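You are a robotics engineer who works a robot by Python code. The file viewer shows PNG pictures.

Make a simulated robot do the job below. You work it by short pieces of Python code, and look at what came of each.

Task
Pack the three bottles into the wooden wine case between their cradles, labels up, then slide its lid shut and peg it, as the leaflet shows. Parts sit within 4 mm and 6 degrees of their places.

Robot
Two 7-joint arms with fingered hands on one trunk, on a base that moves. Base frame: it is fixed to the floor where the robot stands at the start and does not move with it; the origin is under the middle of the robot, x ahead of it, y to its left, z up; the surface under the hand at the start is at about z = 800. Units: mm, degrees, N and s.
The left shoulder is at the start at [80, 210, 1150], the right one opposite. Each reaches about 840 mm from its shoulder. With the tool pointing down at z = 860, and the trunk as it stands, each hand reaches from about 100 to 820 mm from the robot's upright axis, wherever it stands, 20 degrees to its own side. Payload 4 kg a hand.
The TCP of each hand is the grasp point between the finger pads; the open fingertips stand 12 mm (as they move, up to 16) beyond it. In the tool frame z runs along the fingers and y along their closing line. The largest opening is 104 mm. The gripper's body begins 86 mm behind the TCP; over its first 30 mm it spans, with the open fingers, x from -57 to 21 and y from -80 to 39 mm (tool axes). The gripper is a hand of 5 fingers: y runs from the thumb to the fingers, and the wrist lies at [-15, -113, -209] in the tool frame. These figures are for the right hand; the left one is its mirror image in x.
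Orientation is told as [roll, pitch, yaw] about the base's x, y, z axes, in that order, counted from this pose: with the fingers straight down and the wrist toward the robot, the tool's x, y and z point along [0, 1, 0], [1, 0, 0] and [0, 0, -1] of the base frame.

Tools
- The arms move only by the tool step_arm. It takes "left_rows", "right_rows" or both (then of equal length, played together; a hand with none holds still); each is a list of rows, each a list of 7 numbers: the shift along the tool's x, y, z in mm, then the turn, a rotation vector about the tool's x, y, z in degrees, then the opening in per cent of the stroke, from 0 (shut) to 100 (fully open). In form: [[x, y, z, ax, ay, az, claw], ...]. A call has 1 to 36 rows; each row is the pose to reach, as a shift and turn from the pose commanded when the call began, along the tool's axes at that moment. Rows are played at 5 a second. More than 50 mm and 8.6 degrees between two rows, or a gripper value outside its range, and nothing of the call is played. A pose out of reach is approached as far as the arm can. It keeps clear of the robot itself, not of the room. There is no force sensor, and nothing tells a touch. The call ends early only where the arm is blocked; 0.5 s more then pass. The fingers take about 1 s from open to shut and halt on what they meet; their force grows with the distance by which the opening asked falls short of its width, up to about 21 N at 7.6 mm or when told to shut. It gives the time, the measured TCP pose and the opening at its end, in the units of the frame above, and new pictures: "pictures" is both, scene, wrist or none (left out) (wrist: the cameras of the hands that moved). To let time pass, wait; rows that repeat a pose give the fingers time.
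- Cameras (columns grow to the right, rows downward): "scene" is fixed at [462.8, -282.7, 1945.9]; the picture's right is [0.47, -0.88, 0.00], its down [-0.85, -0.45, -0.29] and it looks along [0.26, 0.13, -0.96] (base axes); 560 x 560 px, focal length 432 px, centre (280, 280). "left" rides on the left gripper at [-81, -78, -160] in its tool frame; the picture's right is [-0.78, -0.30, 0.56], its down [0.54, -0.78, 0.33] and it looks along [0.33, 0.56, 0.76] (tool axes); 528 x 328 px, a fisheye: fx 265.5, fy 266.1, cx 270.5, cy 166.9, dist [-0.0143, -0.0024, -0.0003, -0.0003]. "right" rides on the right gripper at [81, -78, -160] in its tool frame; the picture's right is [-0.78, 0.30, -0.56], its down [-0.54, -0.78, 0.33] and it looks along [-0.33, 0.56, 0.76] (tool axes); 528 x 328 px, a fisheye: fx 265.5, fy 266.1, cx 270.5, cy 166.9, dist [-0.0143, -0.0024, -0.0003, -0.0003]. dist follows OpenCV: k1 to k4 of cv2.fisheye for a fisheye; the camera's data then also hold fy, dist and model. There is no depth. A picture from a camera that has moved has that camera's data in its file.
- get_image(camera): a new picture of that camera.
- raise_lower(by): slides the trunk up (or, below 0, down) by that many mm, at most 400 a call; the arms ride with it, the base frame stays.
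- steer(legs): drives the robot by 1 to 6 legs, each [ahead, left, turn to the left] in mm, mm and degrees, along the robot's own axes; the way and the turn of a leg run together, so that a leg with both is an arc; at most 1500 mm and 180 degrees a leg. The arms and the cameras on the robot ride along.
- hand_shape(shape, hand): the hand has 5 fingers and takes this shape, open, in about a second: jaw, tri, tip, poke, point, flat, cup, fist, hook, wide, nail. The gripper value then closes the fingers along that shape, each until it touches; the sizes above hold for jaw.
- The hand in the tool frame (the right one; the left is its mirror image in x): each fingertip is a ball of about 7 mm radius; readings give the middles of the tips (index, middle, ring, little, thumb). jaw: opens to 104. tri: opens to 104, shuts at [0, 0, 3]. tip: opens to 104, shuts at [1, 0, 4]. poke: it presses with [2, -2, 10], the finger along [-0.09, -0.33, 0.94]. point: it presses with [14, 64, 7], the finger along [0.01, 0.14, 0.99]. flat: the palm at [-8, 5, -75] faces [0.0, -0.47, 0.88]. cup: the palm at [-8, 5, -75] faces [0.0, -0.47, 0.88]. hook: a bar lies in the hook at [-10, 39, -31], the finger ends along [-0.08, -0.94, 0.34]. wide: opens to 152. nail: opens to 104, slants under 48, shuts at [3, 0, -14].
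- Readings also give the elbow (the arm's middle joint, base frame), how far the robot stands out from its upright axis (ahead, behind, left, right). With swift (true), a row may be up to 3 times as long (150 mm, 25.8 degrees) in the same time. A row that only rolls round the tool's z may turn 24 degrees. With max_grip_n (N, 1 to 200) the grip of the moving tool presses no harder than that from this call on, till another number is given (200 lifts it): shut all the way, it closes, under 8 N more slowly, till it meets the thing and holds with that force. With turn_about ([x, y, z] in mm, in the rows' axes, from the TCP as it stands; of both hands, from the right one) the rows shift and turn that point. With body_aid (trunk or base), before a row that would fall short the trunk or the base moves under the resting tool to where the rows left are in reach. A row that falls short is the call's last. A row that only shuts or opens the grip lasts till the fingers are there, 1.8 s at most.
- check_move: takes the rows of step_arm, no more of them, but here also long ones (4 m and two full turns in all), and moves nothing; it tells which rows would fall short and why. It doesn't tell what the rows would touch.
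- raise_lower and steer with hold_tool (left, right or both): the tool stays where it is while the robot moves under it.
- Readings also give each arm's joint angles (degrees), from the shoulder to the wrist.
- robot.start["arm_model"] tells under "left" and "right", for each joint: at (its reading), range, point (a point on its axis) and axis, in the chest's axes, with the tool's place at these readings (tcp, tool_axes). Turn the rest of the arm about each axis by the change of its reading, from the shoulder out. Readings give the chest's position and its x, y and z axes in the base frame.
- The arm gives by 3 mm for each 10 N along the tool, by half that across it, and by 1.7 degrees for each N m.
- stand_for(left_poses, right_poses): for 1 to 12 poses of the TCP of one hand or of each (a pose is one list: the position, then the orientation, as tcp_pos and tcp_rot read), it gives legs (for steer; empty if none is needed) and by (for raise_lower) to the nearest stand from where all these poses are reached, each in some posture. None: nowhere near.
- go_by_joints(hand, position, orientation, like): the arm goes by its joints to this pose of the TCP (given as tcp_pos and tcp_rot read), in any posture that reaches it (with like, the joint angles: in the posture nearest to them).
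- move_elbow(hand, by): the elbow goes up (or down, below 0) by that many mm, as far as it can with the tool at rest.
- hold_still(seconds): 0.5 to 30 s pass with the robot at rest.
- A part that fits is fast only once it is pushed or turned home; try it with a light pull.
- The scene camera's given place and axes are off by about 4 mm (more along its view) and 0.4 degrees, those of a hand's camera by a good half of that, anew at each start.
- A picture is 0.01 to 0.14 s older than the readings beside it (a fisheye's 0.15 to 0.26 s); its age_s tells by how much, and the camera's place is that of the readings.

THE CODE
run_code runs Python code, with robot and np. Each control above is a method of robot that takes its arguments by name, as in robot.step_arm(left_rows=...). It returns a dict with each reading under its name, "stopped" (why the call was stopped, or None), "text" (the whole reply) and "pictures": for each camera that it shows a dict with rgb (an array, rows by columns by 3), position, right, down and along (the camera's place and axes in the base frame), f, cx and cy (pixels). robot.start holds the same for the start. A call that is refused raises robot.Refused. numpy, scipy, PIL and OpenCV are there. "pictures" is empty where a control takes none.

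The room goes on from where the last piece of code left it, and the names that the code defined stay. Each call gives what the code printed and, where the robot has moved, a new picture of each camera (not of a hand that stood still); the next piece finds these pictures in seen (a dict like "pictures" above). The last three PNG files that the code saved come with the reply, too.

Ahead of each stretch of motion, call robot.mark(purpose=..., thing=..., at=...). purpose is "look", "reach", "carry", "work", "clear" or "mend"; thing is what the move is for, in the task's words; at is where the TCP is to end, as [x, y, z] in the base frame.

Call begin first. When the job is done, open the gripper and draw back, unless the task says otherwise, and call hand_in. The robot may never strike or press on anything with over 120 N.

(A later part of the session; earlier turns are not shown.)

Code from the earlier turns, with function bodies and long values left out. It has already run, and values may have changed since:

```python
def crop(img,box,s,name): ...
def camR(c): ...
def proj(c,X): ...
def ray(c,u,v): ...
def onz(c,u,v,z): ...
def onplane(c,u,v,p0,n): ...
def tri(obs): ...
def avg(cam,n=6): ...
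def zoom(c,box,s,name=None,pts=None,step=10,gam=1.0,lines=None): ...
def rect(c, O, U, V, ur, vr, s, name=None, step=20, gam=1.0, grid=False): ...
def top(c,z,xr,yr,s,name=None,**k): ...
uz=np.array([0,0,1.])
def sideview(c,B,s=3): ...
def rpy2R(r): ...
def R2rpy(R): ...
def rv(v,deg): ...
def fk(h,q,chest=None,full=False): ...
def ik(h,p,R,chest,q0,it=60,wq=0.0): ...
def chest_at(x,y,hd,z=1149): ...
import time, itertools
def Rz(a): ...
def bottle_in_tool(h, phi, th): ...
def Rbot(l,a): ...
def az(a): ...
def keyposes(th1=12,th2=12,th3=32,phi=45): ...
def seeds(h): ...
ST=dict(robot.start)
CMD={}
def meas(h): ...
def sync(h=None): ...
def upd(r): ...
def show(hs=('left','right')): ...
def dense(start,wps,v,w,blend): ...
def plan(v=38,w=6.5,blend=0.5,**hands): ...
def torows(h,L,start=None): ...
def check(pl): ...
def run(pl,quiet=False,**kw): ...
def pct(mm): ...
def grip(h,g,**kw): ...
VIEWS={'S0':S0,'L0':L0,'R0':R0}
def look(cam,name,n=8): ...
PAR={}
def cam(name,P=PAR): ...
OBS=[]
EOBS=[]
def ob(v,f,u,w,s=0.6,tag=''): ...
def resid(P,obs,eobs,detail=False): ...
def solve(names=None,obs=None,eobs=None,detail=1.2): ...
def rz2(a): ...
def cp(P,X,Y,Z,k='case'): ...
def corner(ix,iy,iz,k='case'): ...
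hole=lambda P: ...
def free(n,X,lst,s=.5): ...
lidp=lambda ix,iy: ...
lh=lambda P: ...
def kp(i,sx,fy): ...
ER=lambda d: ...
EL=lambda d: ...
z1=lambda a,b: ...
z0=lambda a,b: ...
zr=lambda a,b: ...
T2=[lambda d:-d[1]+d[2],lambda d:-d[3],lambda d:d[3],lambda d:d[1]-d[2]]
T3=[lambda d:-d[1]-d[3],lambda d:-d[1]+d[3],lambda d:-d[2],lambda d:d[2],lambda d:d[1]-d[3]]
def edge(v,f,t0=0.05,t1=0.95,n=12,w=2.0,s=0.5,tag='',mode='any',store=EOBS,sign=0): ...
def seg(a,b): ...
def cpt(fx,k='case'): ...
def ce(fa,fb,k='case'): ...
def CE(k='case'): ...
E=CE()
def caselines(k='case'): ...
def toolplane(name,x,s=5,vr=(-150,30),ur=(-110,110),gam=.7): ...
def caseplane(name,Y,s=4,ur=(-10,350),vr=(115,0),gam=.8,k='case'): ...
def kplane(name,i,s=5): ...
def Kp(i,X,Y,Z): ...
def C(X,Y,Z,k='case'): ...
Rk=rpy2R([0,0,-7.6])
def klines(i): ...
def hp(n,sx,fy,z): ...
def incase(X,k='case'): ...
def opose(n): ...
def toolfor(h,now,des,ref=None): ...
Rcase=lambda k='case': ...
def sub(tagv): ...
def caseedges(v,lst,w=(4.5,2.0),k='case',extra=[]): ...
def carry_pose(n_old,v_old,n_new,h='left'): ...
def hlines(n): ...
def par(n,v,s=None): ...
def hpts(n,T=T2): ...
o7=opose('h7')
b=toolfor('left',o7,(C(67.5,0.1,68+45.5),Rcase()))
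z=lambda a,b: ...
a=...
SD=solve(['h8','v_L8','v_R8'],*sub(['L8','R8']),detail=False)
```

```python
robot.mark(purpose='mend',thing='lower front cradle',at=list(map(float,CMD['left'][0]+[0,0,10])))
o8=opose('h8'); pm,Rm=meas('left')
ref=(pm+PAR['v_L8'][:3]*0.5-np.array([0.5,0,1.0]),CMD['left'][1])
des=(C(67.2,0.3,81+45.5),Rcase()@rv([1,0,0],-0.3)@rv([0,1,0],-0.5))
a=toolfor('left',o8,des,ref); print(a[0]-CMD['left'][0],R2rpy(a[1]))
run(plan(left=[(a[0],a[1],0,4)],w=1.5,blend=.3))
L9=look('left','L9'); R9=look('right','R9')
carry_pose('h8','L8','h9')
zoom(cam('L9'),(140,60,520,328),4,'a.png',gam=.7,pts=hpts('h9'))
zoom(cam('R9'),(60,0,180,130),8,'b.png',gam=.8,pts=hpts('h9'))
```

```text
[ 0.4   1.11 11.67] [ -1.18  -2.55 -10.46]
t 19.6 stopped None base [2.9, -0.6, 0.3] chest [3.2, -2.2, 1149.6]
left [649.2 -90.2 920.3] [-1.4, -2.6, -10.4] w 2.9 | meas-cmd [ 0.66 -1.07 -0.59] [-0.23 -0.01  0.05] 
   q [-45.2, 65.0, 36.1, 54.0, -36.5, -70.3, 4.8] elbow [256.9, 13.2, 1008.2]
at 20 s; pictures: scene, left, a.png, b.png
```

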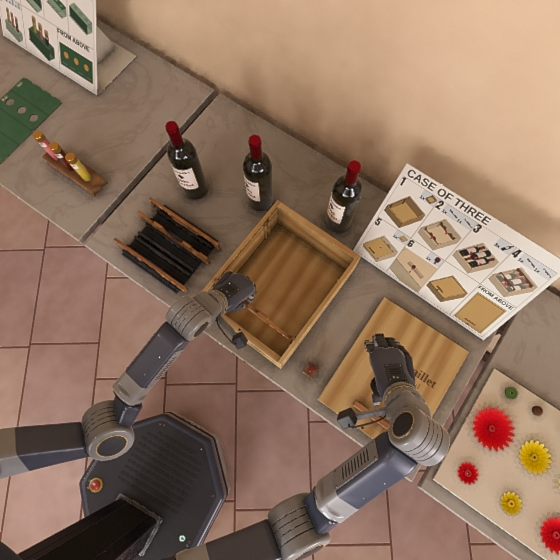

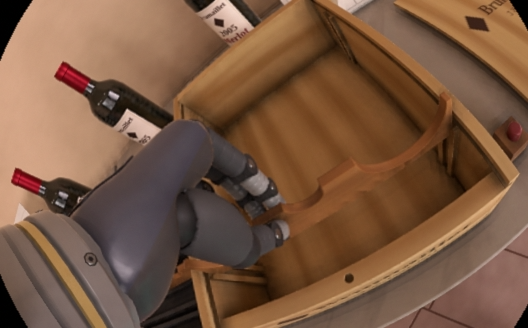

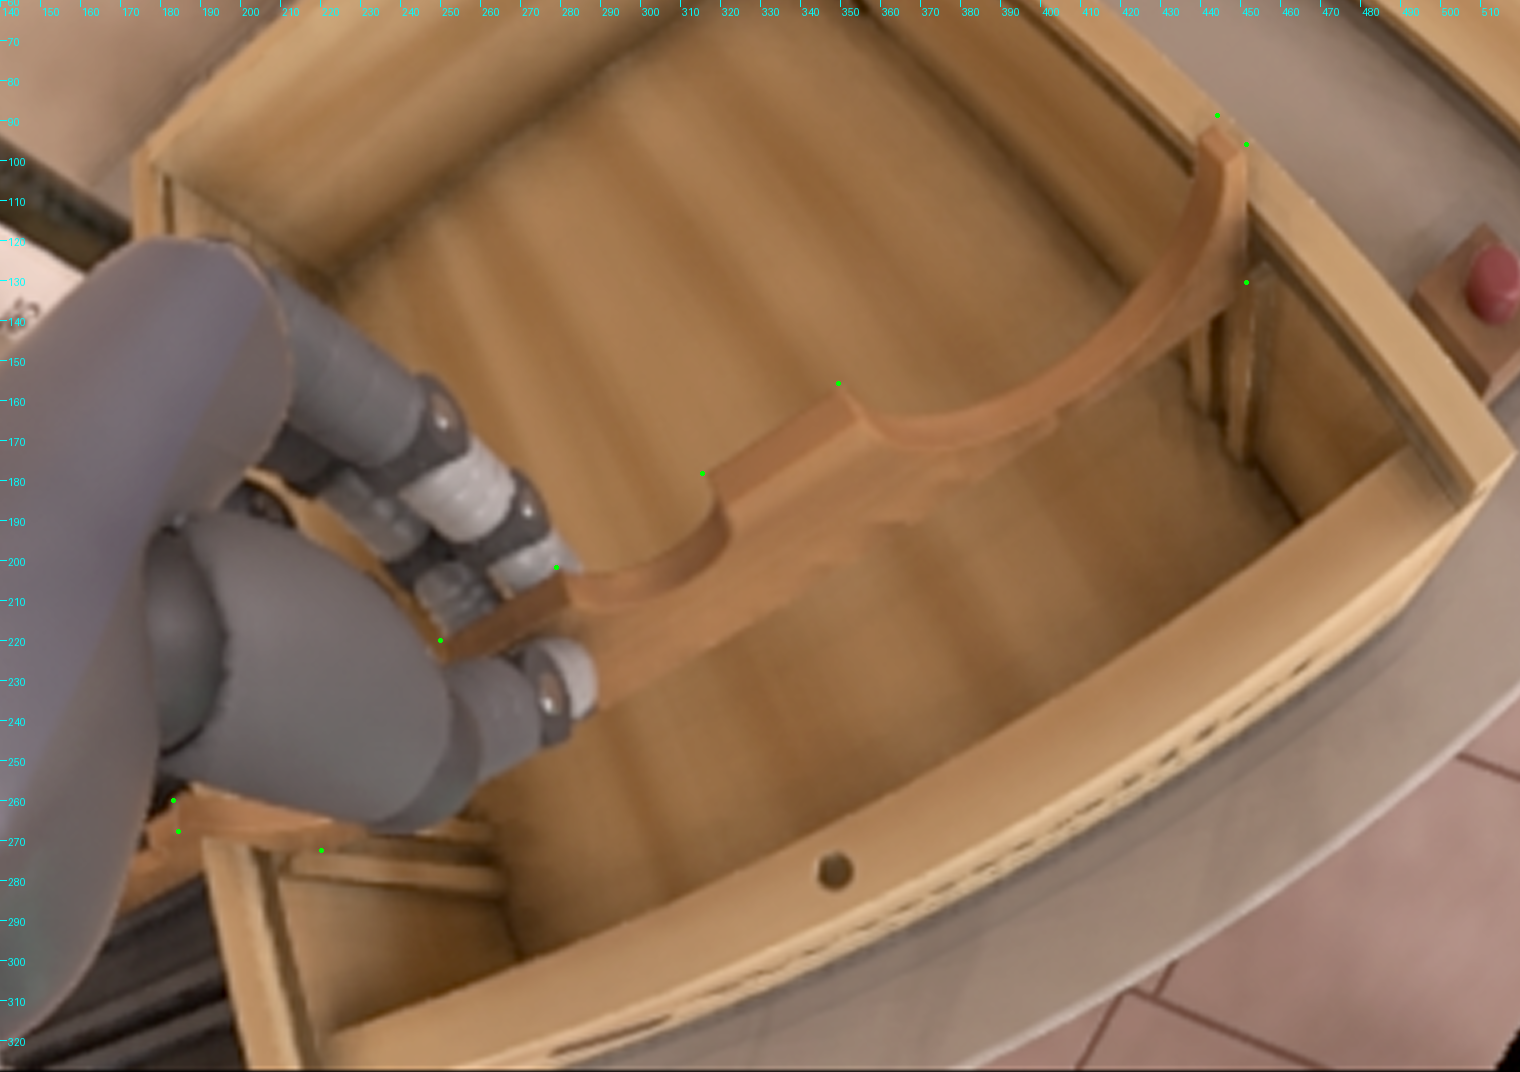

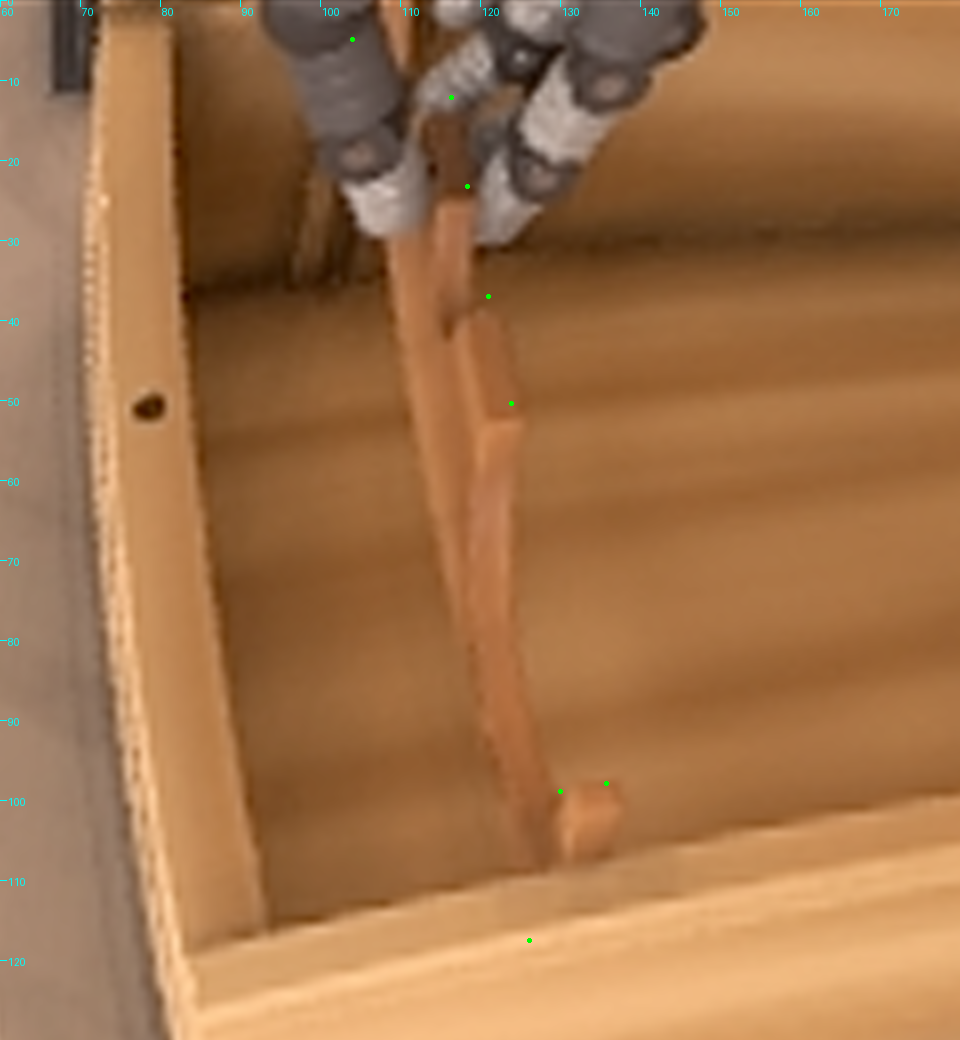

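```python
import io,contextlib
def quiet(f,*a,**k):
    with contextlib.redirect_stdout(io.StringIO()): return f(*a,**k)
def autohole(v,w=6,k='case',f=None):
    c=cam(v); f=f or hole; p=proj(c,f(PAR)); g=c['rgb'].astype(float).mean(2)
    for it in range(3):
        x0,y0=int(round(p[0])),int(round(p[1])); sub_=g[y0-w:y0+w+1,x0-w:x0+w+1]
        thr=(np.percentile(sub_,75)+sub_.min())/2; m=np.clip(thr-sub_,0,(thr-sub_.min())*.4)
        yy,xx=np.mgrid[y0-w:y0+w+1,x0-w:x0+w+1]; p=np.array([(m*xx).sum(),(m*yy).sum()])/m.sum()
    ob(v,f,p[0],p[1],.3,'hole'); return p
def fitcase(v,w=8):
    autohole(v,w if v[0]=='L' else 4)
    quiet(caseedges,v,[('topB',.1,.8,'sat'),('topR',.03,.13,'sat'),('topR',.35,.8,'sat'),('inF',.2,.9,'lum')] if v[0]=='L' else [('topB',.3,.95,'sat'),('botR',.05,.95,'sat'),('inF',.2,.95,'lum'),('inR',.3,.7,'lum')])
    print(v,PAR['v_'+v],np.sqrt(np.mean(resid(PAR,*sub([v]))**2)))
def ends_(n):
    for f in (ER,EL): print(incase(hp(n,0,f,0)(PAR)),incase(hp(n,0,f,1)(PAR)))
fitcase('L9'); fitcase('R9')
z=lambda a,b:(140+a/4,60+b/4)
for sx,f,zz,a in [(1,ER,0,(1217,121)),(-1,ER,0,(1247,152)),(1,T2[0],0,(843,388)),(1,T2[1],0,(709,476)),(1,T2[2],0,(563,572)),(1,EL,0,(176,803)),(-1,EL,0,(181,836))]:
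    ob('L9',hp('h9',sx,f,zz),*z(*a),.6,'h9')
z=lambda a,b:(60+a/8,b/8)
for sx,f,zz,a in [(1,ER,0,(621,800)),(1,T2[0],0,(524,417)),(-1,T2[0],0,(476,422))]:
    ob('R9',hp('h9',sx,f,zz),*z(*a),.7,'h9')
solve(['h9'],*sub(['L9','R9']),detail=False)
edge('R9',seg(hp('h9',-1,ER,1),hp('h9',-1,EL,1)),.15,.6,tag='hbot',w=2.5)
SD=solve(['h9','v_L9','v_R9'],*sub(['L9','R9']),detail=False); print(PAR['h9'],SD['h9']); ends_('h9')
```

```text
L9 [-0.14 -0.1  -0.38 -0.01  0.03 -0.08] 0.1718032243559311
R9 [-1.03  1.19  0.25  0.14  0.08  0.17] 0.15308541908756199
rms 0.2230150398395848
rms 0.3447176265711672
[ 641.46 -116.17  926.13    0.04   -0.62   -8.76] [0.29 0.27 0.47 0.25 0.69 0.17]
[  68.07 -122.63  123.47] [  68.56 -122.59   77.88]
[ 67.06 121.74 123.64] [ 67.55 121.78  78.05]
at 20 s; pictures: none, as the robot has not moved
```

```python
robot.mark(purpose='carry',thing='lower front cradle',at=list(map(float,CMD['left'][0]+[0,0,-71])))
p,R,g=CMD['left']; cY=Rcase()[:,1]; cX=Rcase()[:,0]
run(plan(left=[(p+cY*0.6-cX*.3+[0,0,-3],R,0,4),(p+cY*0.6-cX*.3+[0,0,-36],R,0,9)],blend=.3))
L10=look('left','L10',4)
zoom(cam('L10'),(140,60,520,328),4,'a.png',gam=.7)
```

```text
t 21.1 stopped None base [2.9, -0.6, 0.3] chest [3.0, -2.7, 1149.6]
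left [648.3 -89.5 884.3] [-1.3, -2.6, -10.5] w 2.9 | meas-cmd [-0.04 -1.01 -0.59] [-0.13 -0.03 -0.05] 
   q [-45.2, 61.4, 36.4, 53.2, -35.3, -66.4, 5.8] elbow [251.7, 18.7, 989.1]
at 21 s; pictures: scene, left, a.png
```

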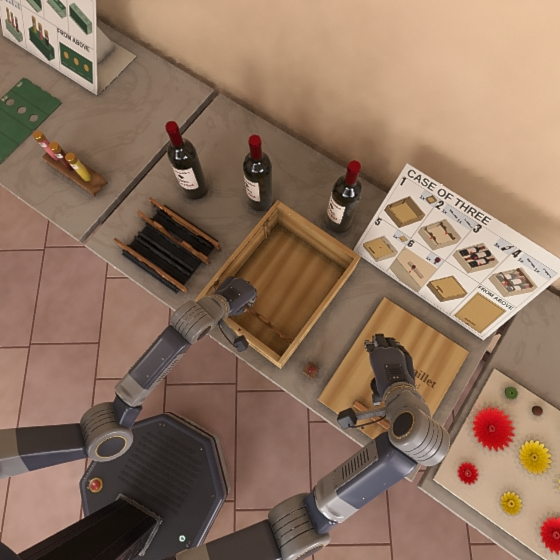

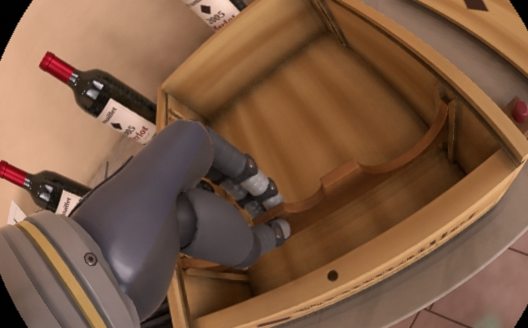

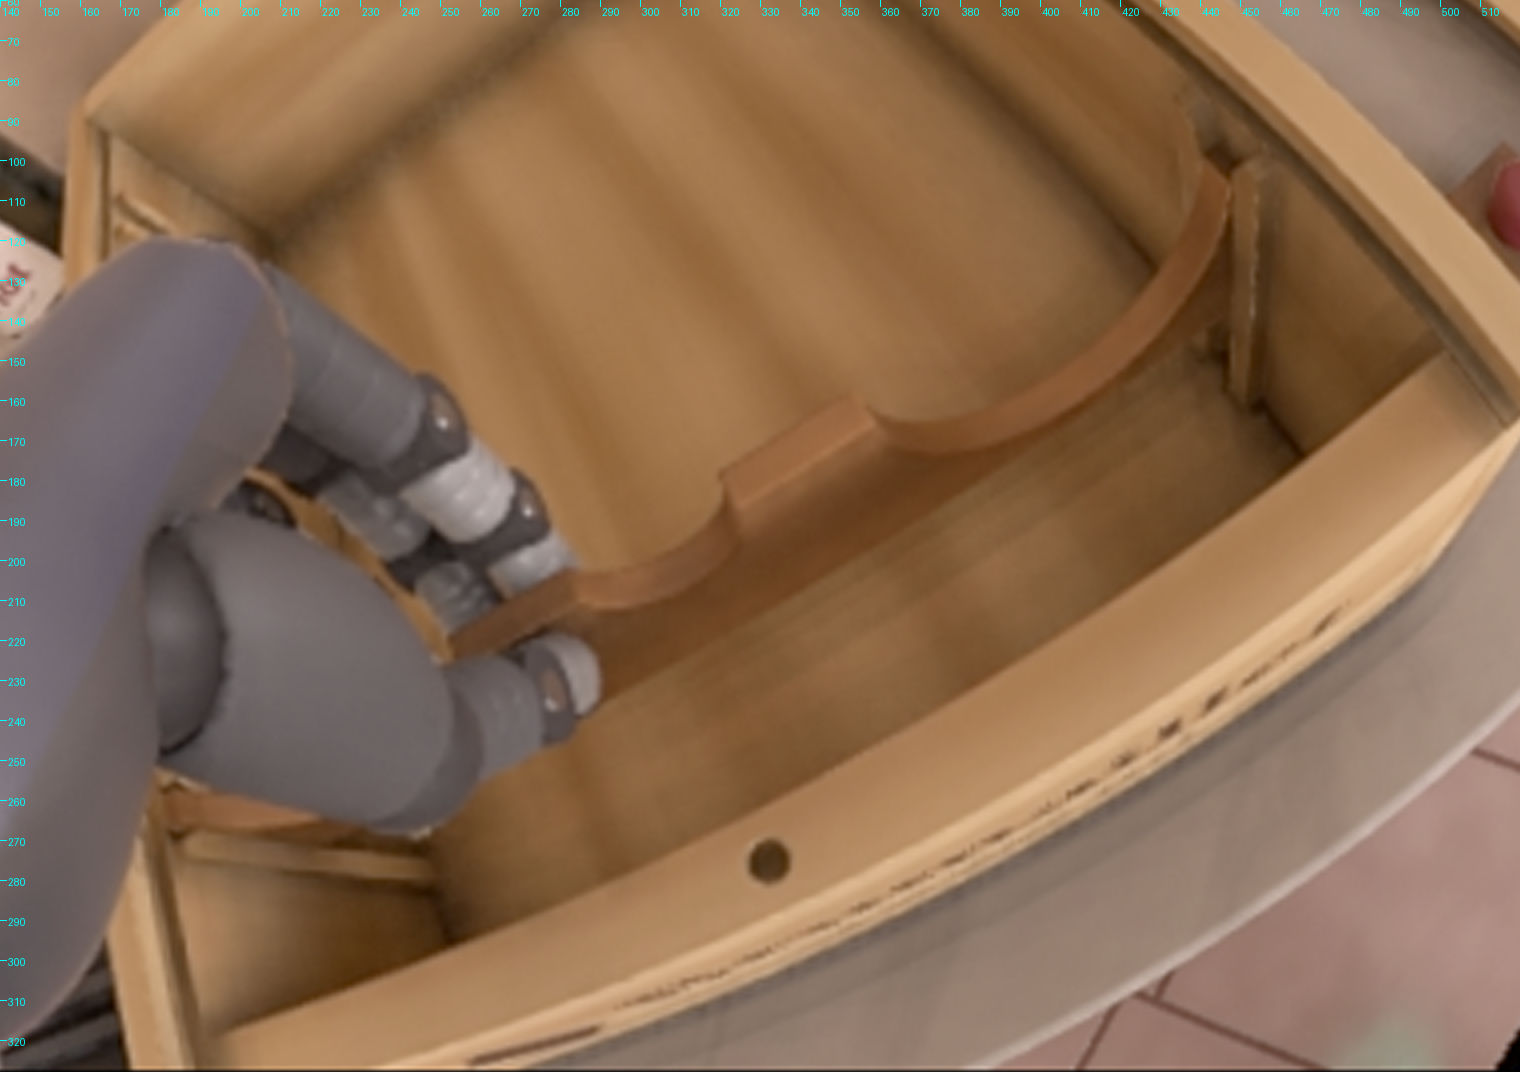

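```python
fitcase('L10')
c=cam('L10')
z=lambda a,b:(140+a/4,60+b/4)
for a in [(1205,162),(854,394),(719,475),(574,570),(166,797)]:
    print(incase(onplane(c,*z(*a),C(67.7+3.8,0,0),cX)))
```

```text
L10 [ 0.01  0.77  1.24 -0.1  -0.05 -0.13] 0.19393001068161075
[  71.5  -119.21   80.77]
[ 71.5  -42.84  85.02]
[ 71.5  -16.27  87.35]
[71.5  14.97 86.75]
[ 71.5  122.55  93.41]
at 21 s; pictures: none, as the robot has not moved
```

```python
p,R,g=CMD['left']; ctr=C(67.7,1,65); Q=rv(cX,-2.6)
p1=ctr+Q@(p-ctr)-cY*0.5+[0,0,-1.5]
print(p1-p)
run(plan(left=[(p1,Q@R,0,3),(p1+[0,0,-32],Q@R,0,9)],w=1.5,blend=.3))
L11=look('left','L11',6); R11=look('right','R11',6)
zoom(cam('L11'),(140,60,520,328),4,'a.png',gam=.6)
```

```text
[ 0.04  0.25 -2.74]
t 23.0 stopped None base [2.9, -0.6, 0.3] chest [3.2, -2.3, 1149.6]
left [648.  -88.6 850.3] [-3.8, -2.8, -10.3] w 4.8 | meas-cmd [-0.38 -0.37  0.15] [-0.05 -0.18  0.04] 
   q [-44.8, 57.7, 37.8, 52.7, -31.9, -61.8, 5.7] elbow [245.9, 27.1, 973.9]
at 23 s; pictures: scene, left, a.png
```

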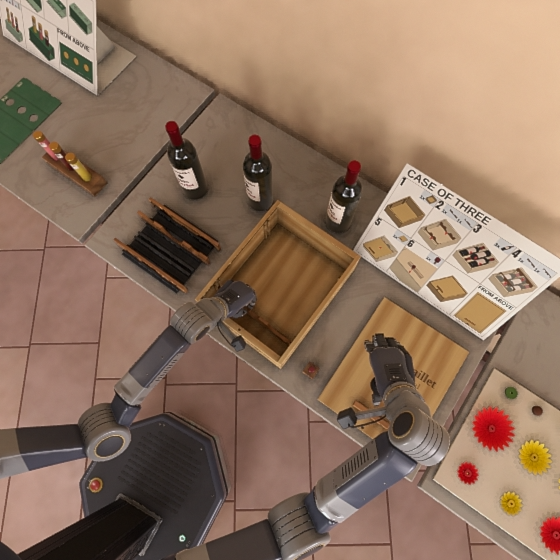

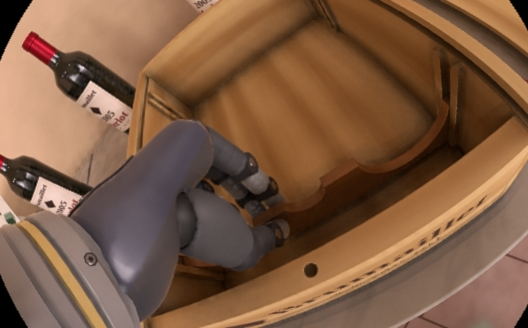

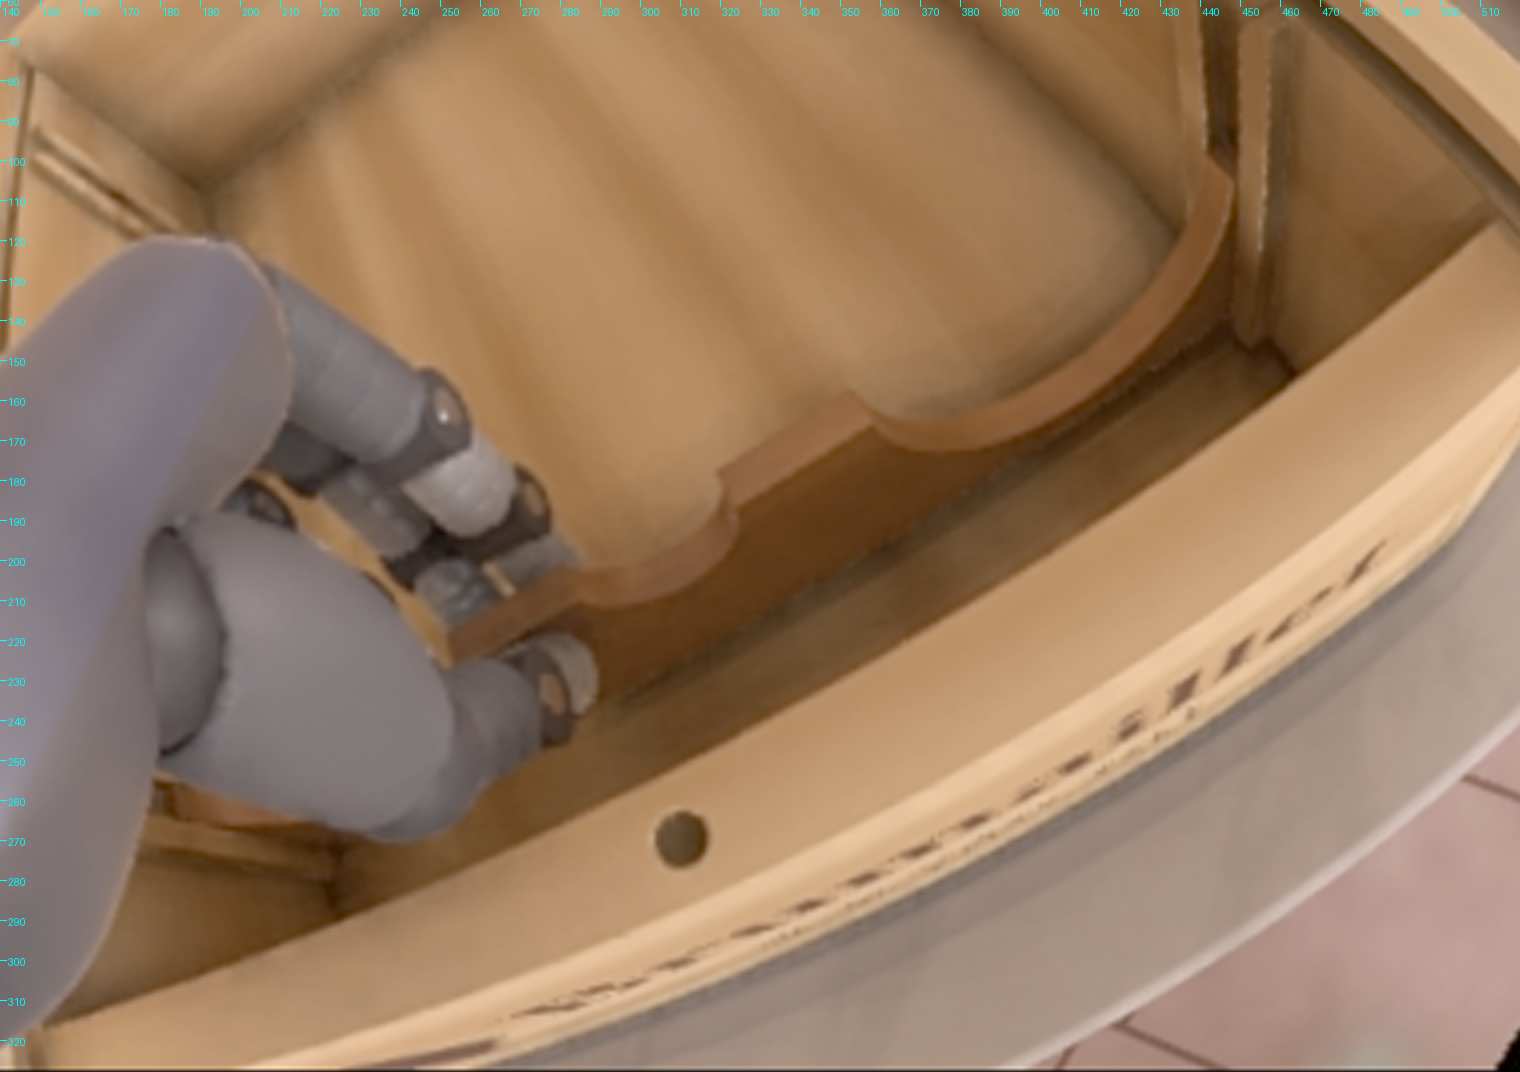

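```python
robot.mark(purpose='clear',thing='lower front cradle',at=list(map(float,CMD['left'][0]+[0,0,100])))
grip('left',pct(18),quiet=True)
p,R,g=CMD['left']
g3=Kp(3,1.0,50,38.5)
print(g3,PAR['k3'])
robot.mark(purpose='reach',thing='lower back cradle',at=list(map(float,g3)))
pl=plan(left=[(p+[0,0,30],R,pct(18),25),(p+[3,0,110],R,pct(22)),(g3+[0,-60,118],Rk,pct(26)),(g3+[0,0,55],Rk,pct(26)),(g3+[0,0,25],Rk,pct(26),25)],blend=.6)
check(pl); run(pl)
L12=look('left','L12'); R12=look('right','R12'); S12=look('scene','S12')
zoom(cam('L12'),(140,0,520,328),3.6,'a.png',gam=.65,lines=klines(1)+klines(3)+klines(4))
zoom(cam('R12'),(60,0,300,170),5,'b.png',gam=.7,lines=[(C(67.6+s*3.8,-122,52),C(67.6+s*3.8,122,52)) for s in(1,-1)])
```

```text
[739.33 244.56 841.07] [731.76 195.13  -7.56  47.18]
17 rows: every row is in reach
left fingertips at the last pose, as now bent (base frame): [[753.0, 236.0, 863.0], [756.0, 254.0, 863.0], [758.0, 270.0, 867.0], [762.0, 285.0, 879.0], [722.0, 247.0, 863.0]]
t 27.8 stopped None base [2.9, -0.6, 0.3] chest [3.8, -0.2, 1152.2]
left [739.4 245.9 865.9] [0.0, 0.2, -7.4] w 24.6 | meas-cmd [ 0.07  1.34 -0.17] [0.03 0.2  0.2 ] 
   q [-6.2, 68.2, 43.6, 38.0, -22.7, -64.0, -29.6] elbow [349.9, 170.1, 1025.4]
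at 28 s; pictures: scene, left, a.png, b.png
```

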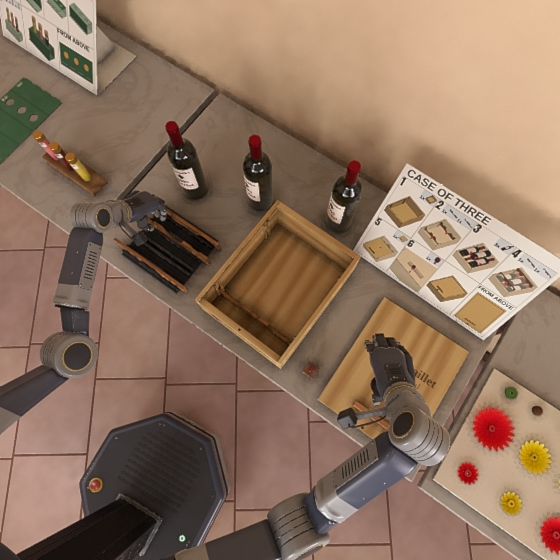

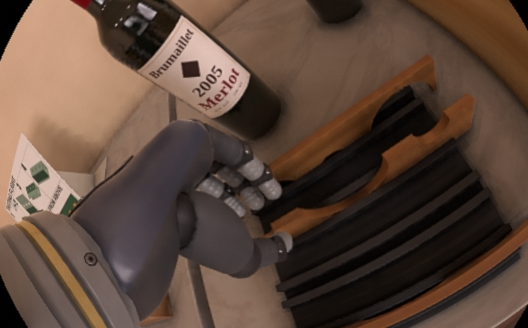

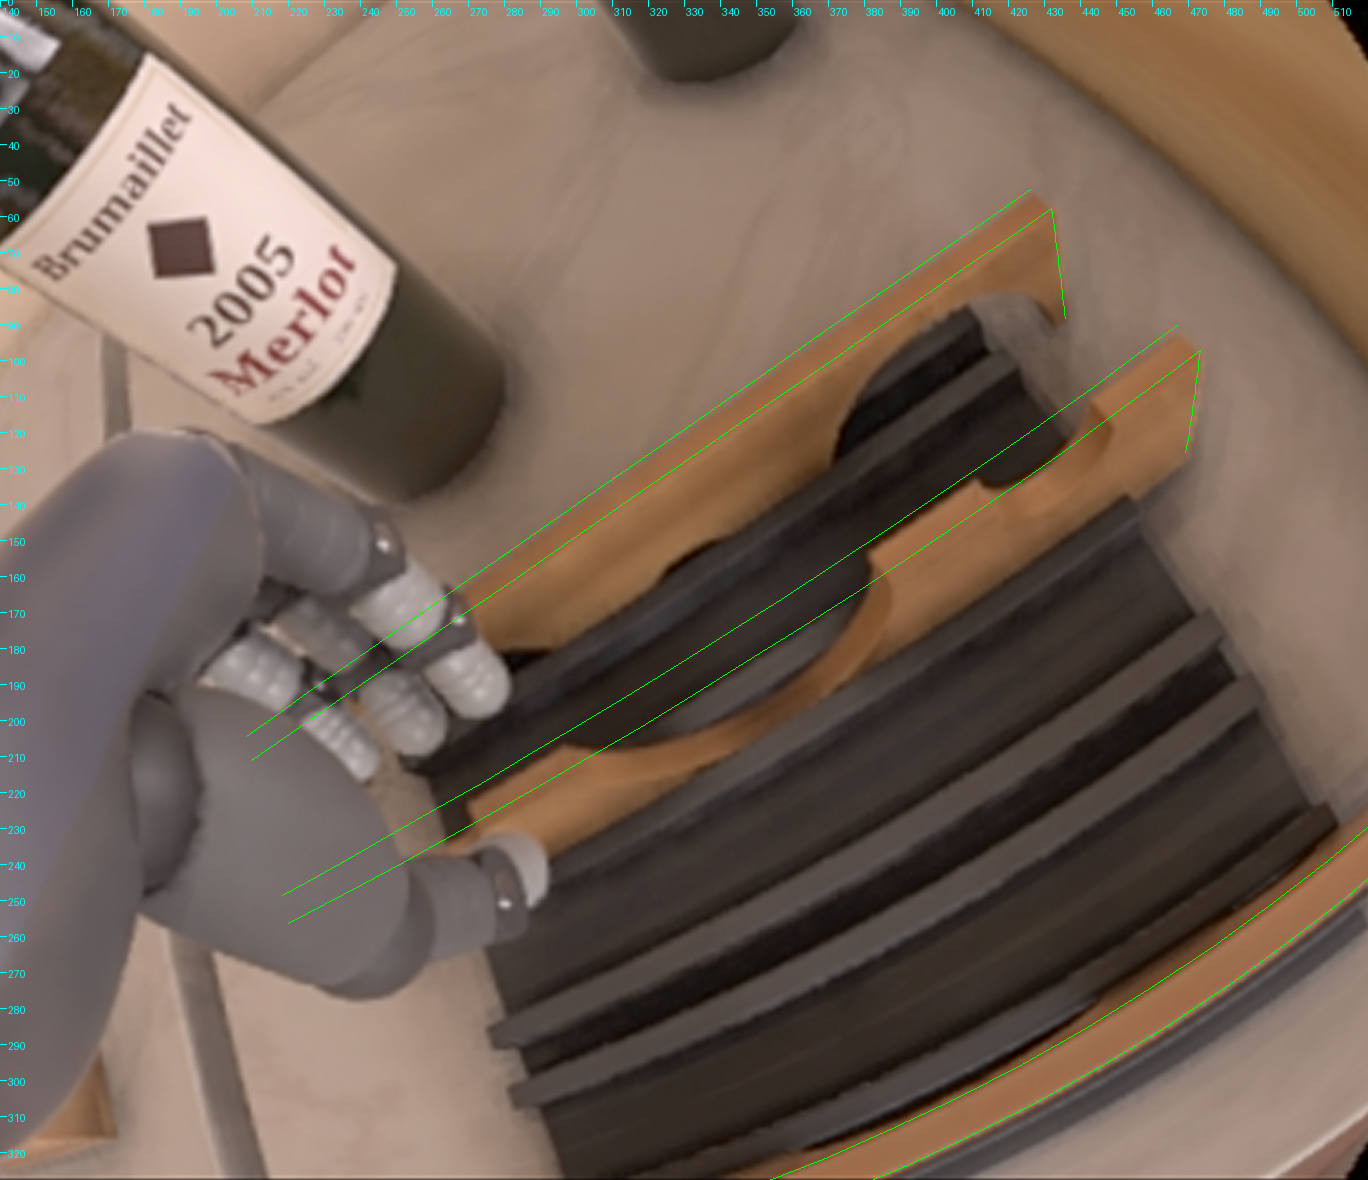

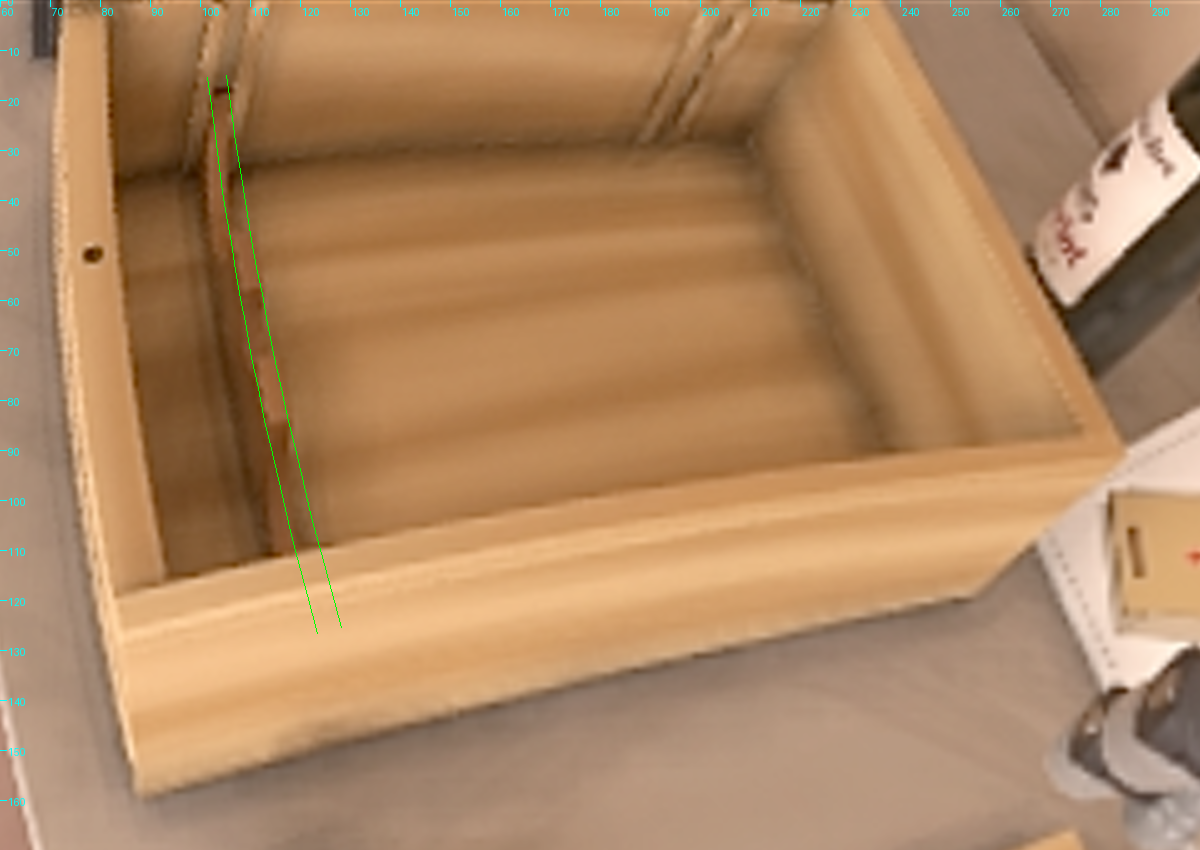

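```python
z=lambda a,b:(140+a/3.6,b/3.6)
for i,sx,f,a in [(3,1,ER,(1178,334)),(3,-1,ER,(1202,360)),(3,1,T3[0],(1088,400)),(3,1,T3[1],(977,478)),(3,1,T3[2],(866,553)),(3,1,T3[3],(562,743)),(3,1,T3[4],(465,802)),(4,1,ER,(1031,194)),(4,-1,ER,(1052,214))]:
    ob('L12',kp(i,sx,f),*z(*a),.6,'k')
ob('L12',lambda P:P['dia1'],*z(182,248),.4,'dia1')
edge('L12',E['botL'],.25,.6,mode='sat',tag='botL',w=3)
t=time.time()
SD=solve(detail=False); print(time.time()-t)
for n in ['m_left','m_right','m_scene','pp','zt','case','cdim','kdim','kh','k1','k3','k4','v_L12','ldim','lid','peg','dia1']: print(n,PAR[n],SD[n])
```

```text
rms 0.3939803142453205
55.59079575538635
m_left [ 1.21  1.42 -0.21 -0.21  0.13 -0.08] [1.38 1.37 1.55 0.1  0.1  0.11]
m_right [ 2.12  1.2   2.73  0.14 -0.01 -0.03] [1.4  1.41 1.63 0.11 0.12 0.12]
m_scene [ 0.52 -0.23 -6.19  0.02 -0.04 -0.1 ] [3.09 3.07 2.61 0.16 0.16 0.13]
pp [0.28 0.02] [0.09 0.12]
zt [802.23] [1.74]
case [ 575.14 -105.12   -8.99] [1.4  1.31 0.11]
cdim [342.12 133.38 107.82  94.81  16.03  10.14] [0.95 0.32 0.81 0.78 0.18 0.36]
kdim [121.93  79.74  37.74  15.2    3.8 ] [0.33 0.31 0.25 0.11 0.06]
kh [45.93] [0.41]
k1 [632.06 207.75  -6.94  47.38] [1.6  1.57 0.22 1.26]
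k3 [731.76 195.39  -7.45  47.65] [1.57 1.53 0.2  0.85]
k4 [780.72 189.47  -7.03  46.94] [1.78 1.61 0.37 1.2 ]
v_L12 [ 0.27  0.27  1.38 -0.12 -0.02 -0.01] [0.64 0.61 0.65 0.14 0.17 0.13]
ldim [328.39 128.73  14.99   8.11] [1.68 0.73 1.65 0.94]
lid [ 512.68 -483.37   -7.25] [1.73 1.65 0.18]
peg [ 586.76 -307.97  834.89] [1.59 1.54 2.67]
dia1 [865.23 228.62 929.02] [2.28 1.69 1.96]
at 28 s; pictures: none, as the robot has not moved
```

```python
g3=Kp(3,1.0,49.3,37.5)
run(plan(left=[(g3,Rk,pct(26),12)]),quiet=True)
grip('left',0,max_grip_n=9)
print(ST['left_fingertips'])
```

```text
t 30.4 stopped None base [2.9, -0.6, 0.3] chest [3.8, -0.3, 1152.2]
left [739.6 245.2 840.6] [0.1, 0.2, -7.5] w 3.1 | meas-cmd [0.45 1.05 0.87] [0.13 0.19 0.1 ] 
   q [-5.8, 66.3, 43.7, 36.2, -21.8, -60.7, -29.9] elbow [347.7, 168.7, 1017.8]
[[-6.3, 6.5, 4.6], [10.4, 7.7, 3.7], [28.3, 4.1, 0.9], [42.6, 5.3, -11.7], [0.0, -13.6, 3.4]]
at 30 s; pictures: scene, left
```

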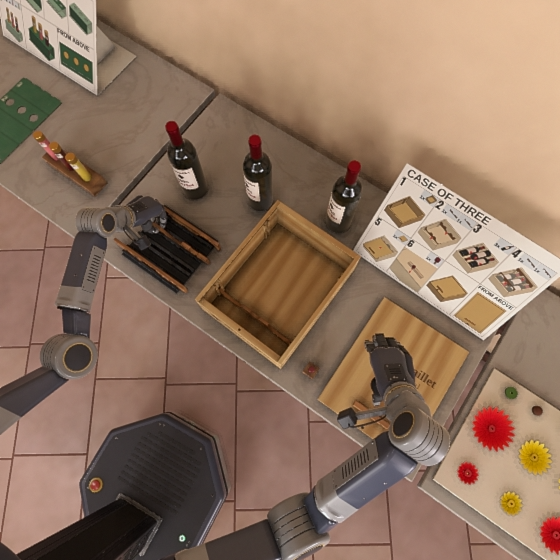

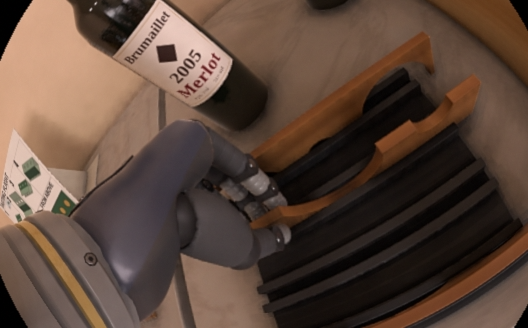

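```python
L13=look('left','L13')
par('bd',[35,128,297],[2,5,5])
par('b1',[898,228,182]); par('b2',[955,43,152]); par('b3',[1001,-187,143])
def sil(v,b,side,z0,z1):
    cpos=np.array(VIEWS[v]['position'][:2])
    def f(P):
        c=P[b][:2]; d=cpos-c; L=np.linalg.norm(d); a=np.arctan2(d[1],d[0])+side*np.arccos(P['bd'][0]/L)
        q=c+P['bd'][0]*np.array([np.cos(a),np.sin(a)]); return np.r_[q,P['zt'][0]+z0],np.r_[q,P['zt'][0]+z1]
    return f
def dia(b): return lambda P: np.r_[P[b][:2]+P['bd'][0]*az(P[b][2])[:2],P['zt'][0]+P['bd'][1]]
def capc(b): return lambda P: np.r_[P[b][:2],P['zt'][0]+P['bd'][2]]
OBS[:]=[(o[0],dia('b'+o[4][3]),o[2],o[3],o[4]) if o[4].startswith('dia') else o for o in OBS]
for n in ('dia1','dia2','dia3'): PAR.pop(n)
for b,(u,w) in {'b1':(155+146/9,112+126/9),'b2':(155+895/9,112+246/9),'b3':(305+443/9,150+140/9)}.items(): ob('S0',capc(b),u,w,.4,'cap'+b)
ob('L0',capc('b1'),160+122/6,335/6,.6,'capb1')
BN=['bd','b1','b2','b3']
def bobs(): return [o for o in OBS if o[4][:3] in('dia','cap')],[o for o in EOBS if o[5][:3]=='sil']
solve(BN,*bobs())
for v,b,side,z0,z1 in [('L0','b1',1,20,180),('L0','b1',-1,60,180),('L0','b2',1,20,180),('L0','b2',-1,20,180),('L1','b1',1,15,180),('L1','b1',-1,70,180),('L12','b1',1,15,170),('L12','b1',-1,15,140),
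    ('R0','b3',-1,110,180),('R0','b3',1,100,180),('R0','b2',-1,15,110),('R1','b3',1,90,180),('R1','b3',-1,110,180),('L3','b3',1,100,140),('L6','b3',1,90,160),('L6','b3',-1,90,180)]:
    edge(v,sil(v,b,side,z0,z1),0,1,n=10,w=3,tag='sil'+b+str(side),s=.7)
SD=solve(BN,*bobs())
for n in BN: print(n,PAR[n],SD[n])
def blines(v,b): return [sil(v,b,s,0,190)(PAR) for s in(1,-1)]
a=zoom(cam('L12'),(90,0,300,150),4,lines=blines('L12','b1'),pts=[dia('b1')(PAR)],gam=.7)
b=zoom(cam('L6'),(40,0,290,200),4,lines=blines('L6','b3')+blines('L6','b2'),pts=[dia('b3')(PAR),dia('b2')(PAR),capc('b2')(PAR)],gam=.7)
a.save('a.png'); b.save('b.png')
```

```text
rms 0.34789077514815414
L0 silb11 edge mean -0.21 sd 0.12 n 5
L0 silb1-1 edge mean -0.24 sd 0.30 n 10
L0 silb21 edge mean -0.08 sd 0.27 n 10
L0 silb2-1 edge mean -0.06 sd 0.69 n 10
L1 silb11 edge mean -0.19 sd 0.16 n 10
L1 silb1-1 edge mean -0.08 sd 1.03 n 10
L12 silb11 edge mean 0.09 sd 0.15 n 9
L12 silb1-1 edge mean 0.28 sd 0.47 n 10
R0 silb3-1 edge mean -0.13 sd 0.91 n 9
R0 silb31 edge mean -0.02 sd 0.70 n 10
R0 silb2-1 edge mean 0.35 sd 1.05 n 8
R1 silb31 edge mean -0.06 sd 0.22 n 10
R1 silb3-1 edge mean 0.07 sd 1.03 n 8
L3 silb31 edge mean -0.07 sd 0.05 n 4
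L6 silb31 edge mean 0.29 sd 0.27 n 9
L6 silb3-1 edge mean 0.06 sd 0.67 n 10
rms 0.543310616461595
bd [ 35.41 127.05 295.27] [0.18 0.44 0.92]
b1 [899.97 232.21 186.03] [0.78 0.29 0.53]
b2 [958.3  44.6 152.7] [0.87 0.46 1.73]
b3 [1003.24 -186.08  142.36] [0.74 0.27 1.21]
at 30 s; pictures: a.png, b.png
```

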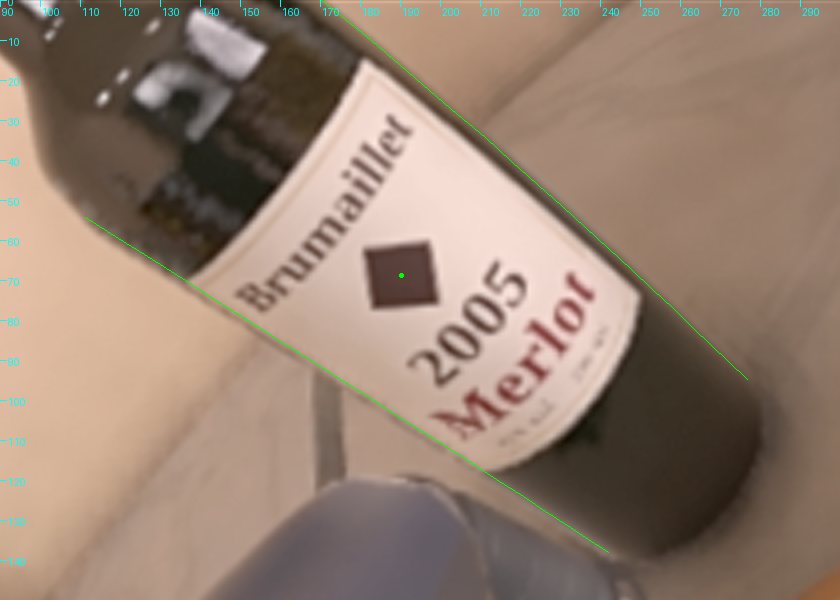

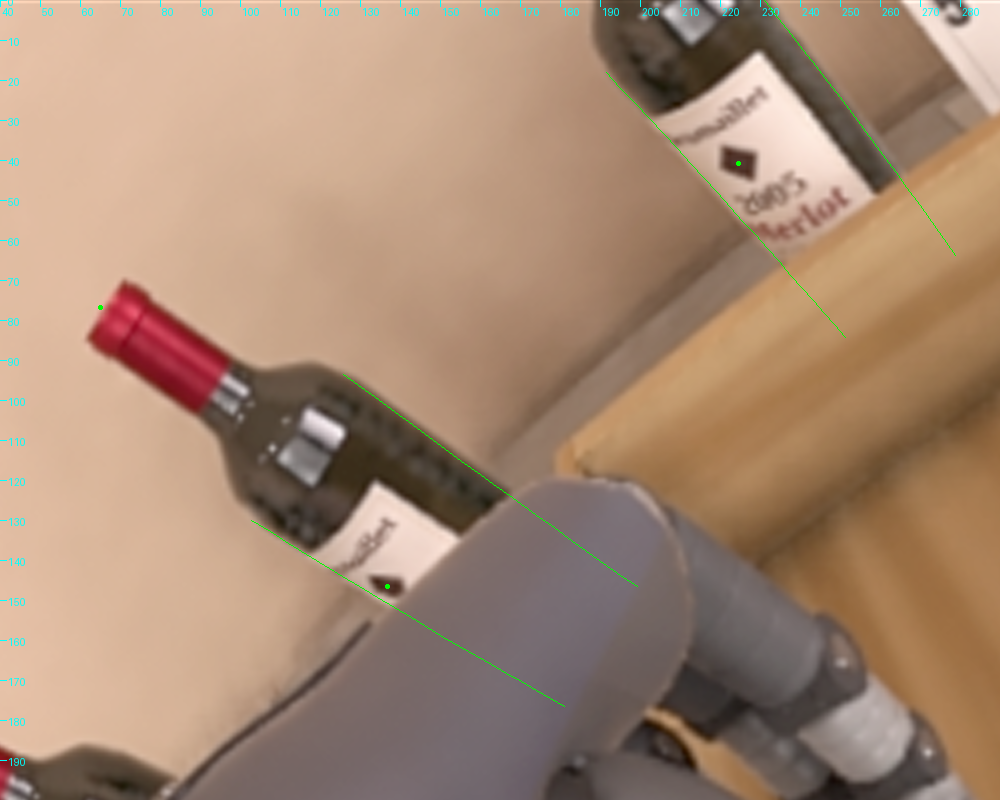

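```python
RBOT=36.5
def handsph(h,w):
    S=[]; a=w/2
    for x,dz in((6,0),(-11,0),(-28,-4),(-43,-18)):
        S+= [(x,a+7,4+dz,7),(x,a*.9+16,-12+dz*.8,8.5),(x,.5*a+33,-33+dz*.6,9.5),(x,.25*a+31,-52+dz*.3,10),(x,26,-70,13)]
    S+=[(0,-a-7,3,7),(0,-a*.9-17,-13,9),(0,-.75*a-23,-30,10),(0,-.6*a-28,-48,13),(0,-.3*a-27,-68,18),(0,-28,-88,18)]
    for t in np.linspace(0,1,5):
        for x in(5,-18,-41): S.append((x*(1-.3*t)-4*t,15-65*t,-80-42*t,16+4*t))
    for t in np.linspace(0,1,4): S.append((-15,-60-53*t,-140-69*t,38+12*t))
    S+=[(87,-85,-170,27),(50,-82,-168,12)]
    S=np.array(S,float)
    if h=='left': S[:,0]*=-1
    return S
def dbox(X,k,lo,hi):
    Y=(X-cp(PAR,0,0,0,k))@rz2(PAR[k][2]); lo=np.array(lo);hi=np.array(hi)
    q=np.maximum(lo-Y,Y-hi); return np.linalg.norm(np.maximum(q,0),axis=1)+np.minimum(q.max(1),0)
def dbottle(X,base,axis):
    d=X-base; s=d@axis; r=np.linalg.norm(d-np.outer(s,axis),axis=1)
    prof=np.array([[0,0],[0,RBOT],[190,RBOT],[203,34],[215,27],[226,17],[235,14],[295,14.5],[295,0]])
    best=np.full(len(X),1e9); q=np.c_[s,r]
    for a,b in zip(prof[:-1],prof[1:]):
        t=np.clip((q-a)@(b-a)/((b-a)@(b-a)),0,1); best=np.minimum(best,np.linalg.norm(q-a-np.outer(t,b-a),axis=1))
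    ins=(s>0)&(s<295)&(r<np.interp(s,prof[1:-1,0],prof[1:-1,1])); return np.where(ins,-best,best)
def obstacles(standing=('b1','b2','b3'),lying=(),ks=('k1','k4')):
    O={'wallL':lambda X:dbox(X,'case',(0,123,0),(342,133.4,107.8)),'wallR':lambda X:dbox(X,'case',(0,-133.4,0),(342,-123,107.8)),
       'wallB':lambda X:dbox(X,'case',(326,-133,0),(342,133,107.8)),'wallF':lambda X:dbox(X,'case',(0,-133,0),(16,133,95)),
       'floor':lambda X:dbox(X,'case',(0,-133,0),(342,133,6.5)),'table':lambda X:dbox(X,'case',(-30,-900,-40),(600,900,0)),
       'crF':lambda X:dbox(X,'case',(63.5,-123,0),(71.5,123,51)),'crB':lambda X:dbox(X,'case',(270.5,-123,0),(278.5,123,51))}
    for k in ks: O[k]=lambda X,k=k:dbox(X,k,(-4,-122,0),(4,122,48))
    for b in standing: O[b]=lambda X,b=b:dbottle(X,np.r_[PAR[b][:2],PAR['zt']],uz)
    for Y in lying: O['lying%d'%Y]=(lambda X,Y=Y:dbottle(X,C(23,Y,51),Rcase()[:,0])) if Y else (lambda X:dbottle(X,C(319,0,51),-Rcase()[:,0]))
    return O
def clear(h,p,R,w,O,arm=None,n=3):
    S=handsph(h,w); X=p+S[:,:3]@R.T; r=S[:,3]
    if arm is not None:
        A=np.vstack([np.linspace(arm[3],arm[5],7),np.linspace(arm[1],arm[3],6)]); X=np.vstack([X,A]); r=np.r_[r,np.full(len(A),50)]
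    res=[]
    for k,f in O.items():
        d=f(X)-r; j=d.argmin(); res.append((round(float(d[j]),1),k,int(j)))
    return sorted(res)[:n]
def bgrasp(h,b,phi,th,hh=120,dep=2):
    B=bottle_in_tool(h,phi,th); R=Rbot(az(PAR[b][2]),uz)@B.T
    c=np.r_[PAR[b][:2],PAR['zt']+hh]; off=np.array([0,-0.5,3.3-dep])
    return c-R@off,R,B,off
def bput(B,off,Y,hh=120,Z=51):
    s=1 if Y else -1; R=Rbot(uz,s*Rcase()[:,0])@B.T
    c=C(171-s*147.5+s*hh,Y,Z); return c-R@off,R
for h,b,phi,Y,ths,stand in [('left','b1',45,-80,(5,10,15),('b2','b3')),('right','b1',45,80,(5,10,15),('b2','b3')),('left','b2',45,-80,(5,10,15),('b3',)),('right','b2',45,80,(15,25,30),('b3',)),('left','b3',0,0,(25,30,35),())]:
    for th in ths:
        p,R,B,off=bgrasp(h,b,phi,th); pp,RR=bput(B,off,Y)
        print(h,b,th,clear(h,p,R,100,obstacles(stand),n=2),'| put',clear(h,pp,RR,80,obstacles(())))
for u,v in [(218,92),(300,140),(390,195)]: print(onz(cam('S1'),u,v,802))
```

```text
left b1 5 [(27.5, 'k4', 34), (28.2, 'k1', 44)] | put [(1.6, 'floor', 0), (1.9, 'wallR', 20), (8.1, 'table', 0)]
left b1 10 [(36.3, 'k4', 34), (46.2, 'k1', 44)] | put [(1.3, 'floor', 0), (1.9, 'wallR', 20), (7.8, 'table', 0)]
left b1 15 [(45.4, 'k4', 34), (64.4, 'k1', 44)] | put [(1.0, 'floor', 0), (2.0, 'wallR', 20), (7.5, 'table', 0)]
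right b1 5 [(30.2, 'k4', 40), (41.5, 'k1', 44)] | put [(1.6, 'floor', 0), (1.9, 'wallL', 20), (8.1, 'table', 0)]
right b1 10 [(41.2, 'k4', 40), (57.4, 'k1', 44)] | put [(1.3, 'floor', 0), (1.9, 'wallL', 20), (7.8, 'table', 0)]
right b1 15 [(51.1, 'k4', 37), (72.1, 'b2', 17)] | put [(1.0, 'floor', 0), (2.0, 'wallL', 20), (7.5, 'table', 0)]
left b2 5 [(25.4, 'k4', 44), (42.0, 'wallL', 20)] | put [(1.6, 'floor', 0), (1.9, 'wallR', 20), (8.1, 'table', 0)]
left b2 10 [(41.9, 'wallL', 20), (43.7, 'k4', 44)] | put [(1.3, 'floor', 0), (1.9, 'wallR', 20), (7.8, 'table', 0)]
left b2 15 [(41.9, 'wallL', 20), (46.5, 'wallB', 20)] | put [(1.0, 'floor', 0), (2.0, 'wallR', 20), (7.5, 'table', 0)]
right b2 15 [(-12.0, 'wallL', 17), (-11.6, 'wallB', 17)] | put [(1.0, 'floor', 0), (2.0, 'wallL', 20), (7.5, 'table', 0)]
right b2 25 [(-13.9, 'wallL', 17), (-12.1, 'wallB', 17)] | put [(0.4, 'floor', 0), (2.0, 'wallL', 20), (6.9, 'table', 0)]
right b2 30 [(-12.0, 'wallL', 17), (-10.7, 'wallB', 17)] | put [(0.1, 'floor', 0), (2.1, 'wallL', 20), (6.6, 'table', 0)]
left b3 25 [(-0.3, 'wallB', 31), (66.1, 'wallL', 28)] | put [(32.5, 'floor', 0), (39.0, 'table', 0), (41.9, 'crB', 10)]
left b3 30 [(8.2, 'wallB', 31), (67.5, 'wallL', 28)] | put [(32.2, 'floor', 0), (34.6, 'wallL', 45), (37.5, 'wallF', 45)]
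left b3 35 [(16.8, 'wallB', 31), (69.2, 'wallL', 19)] | put [(21.2, 'wallF', 45), (24.1, 'wallL', 45), (31.8, 'floor', 0)]
[1229.6   345.74  802.  ]
[1194.25   33.01  802.  ]
[1151.36 -287.6   802.  ]
at 30 s; pictures: none, as the robot has not moved
```

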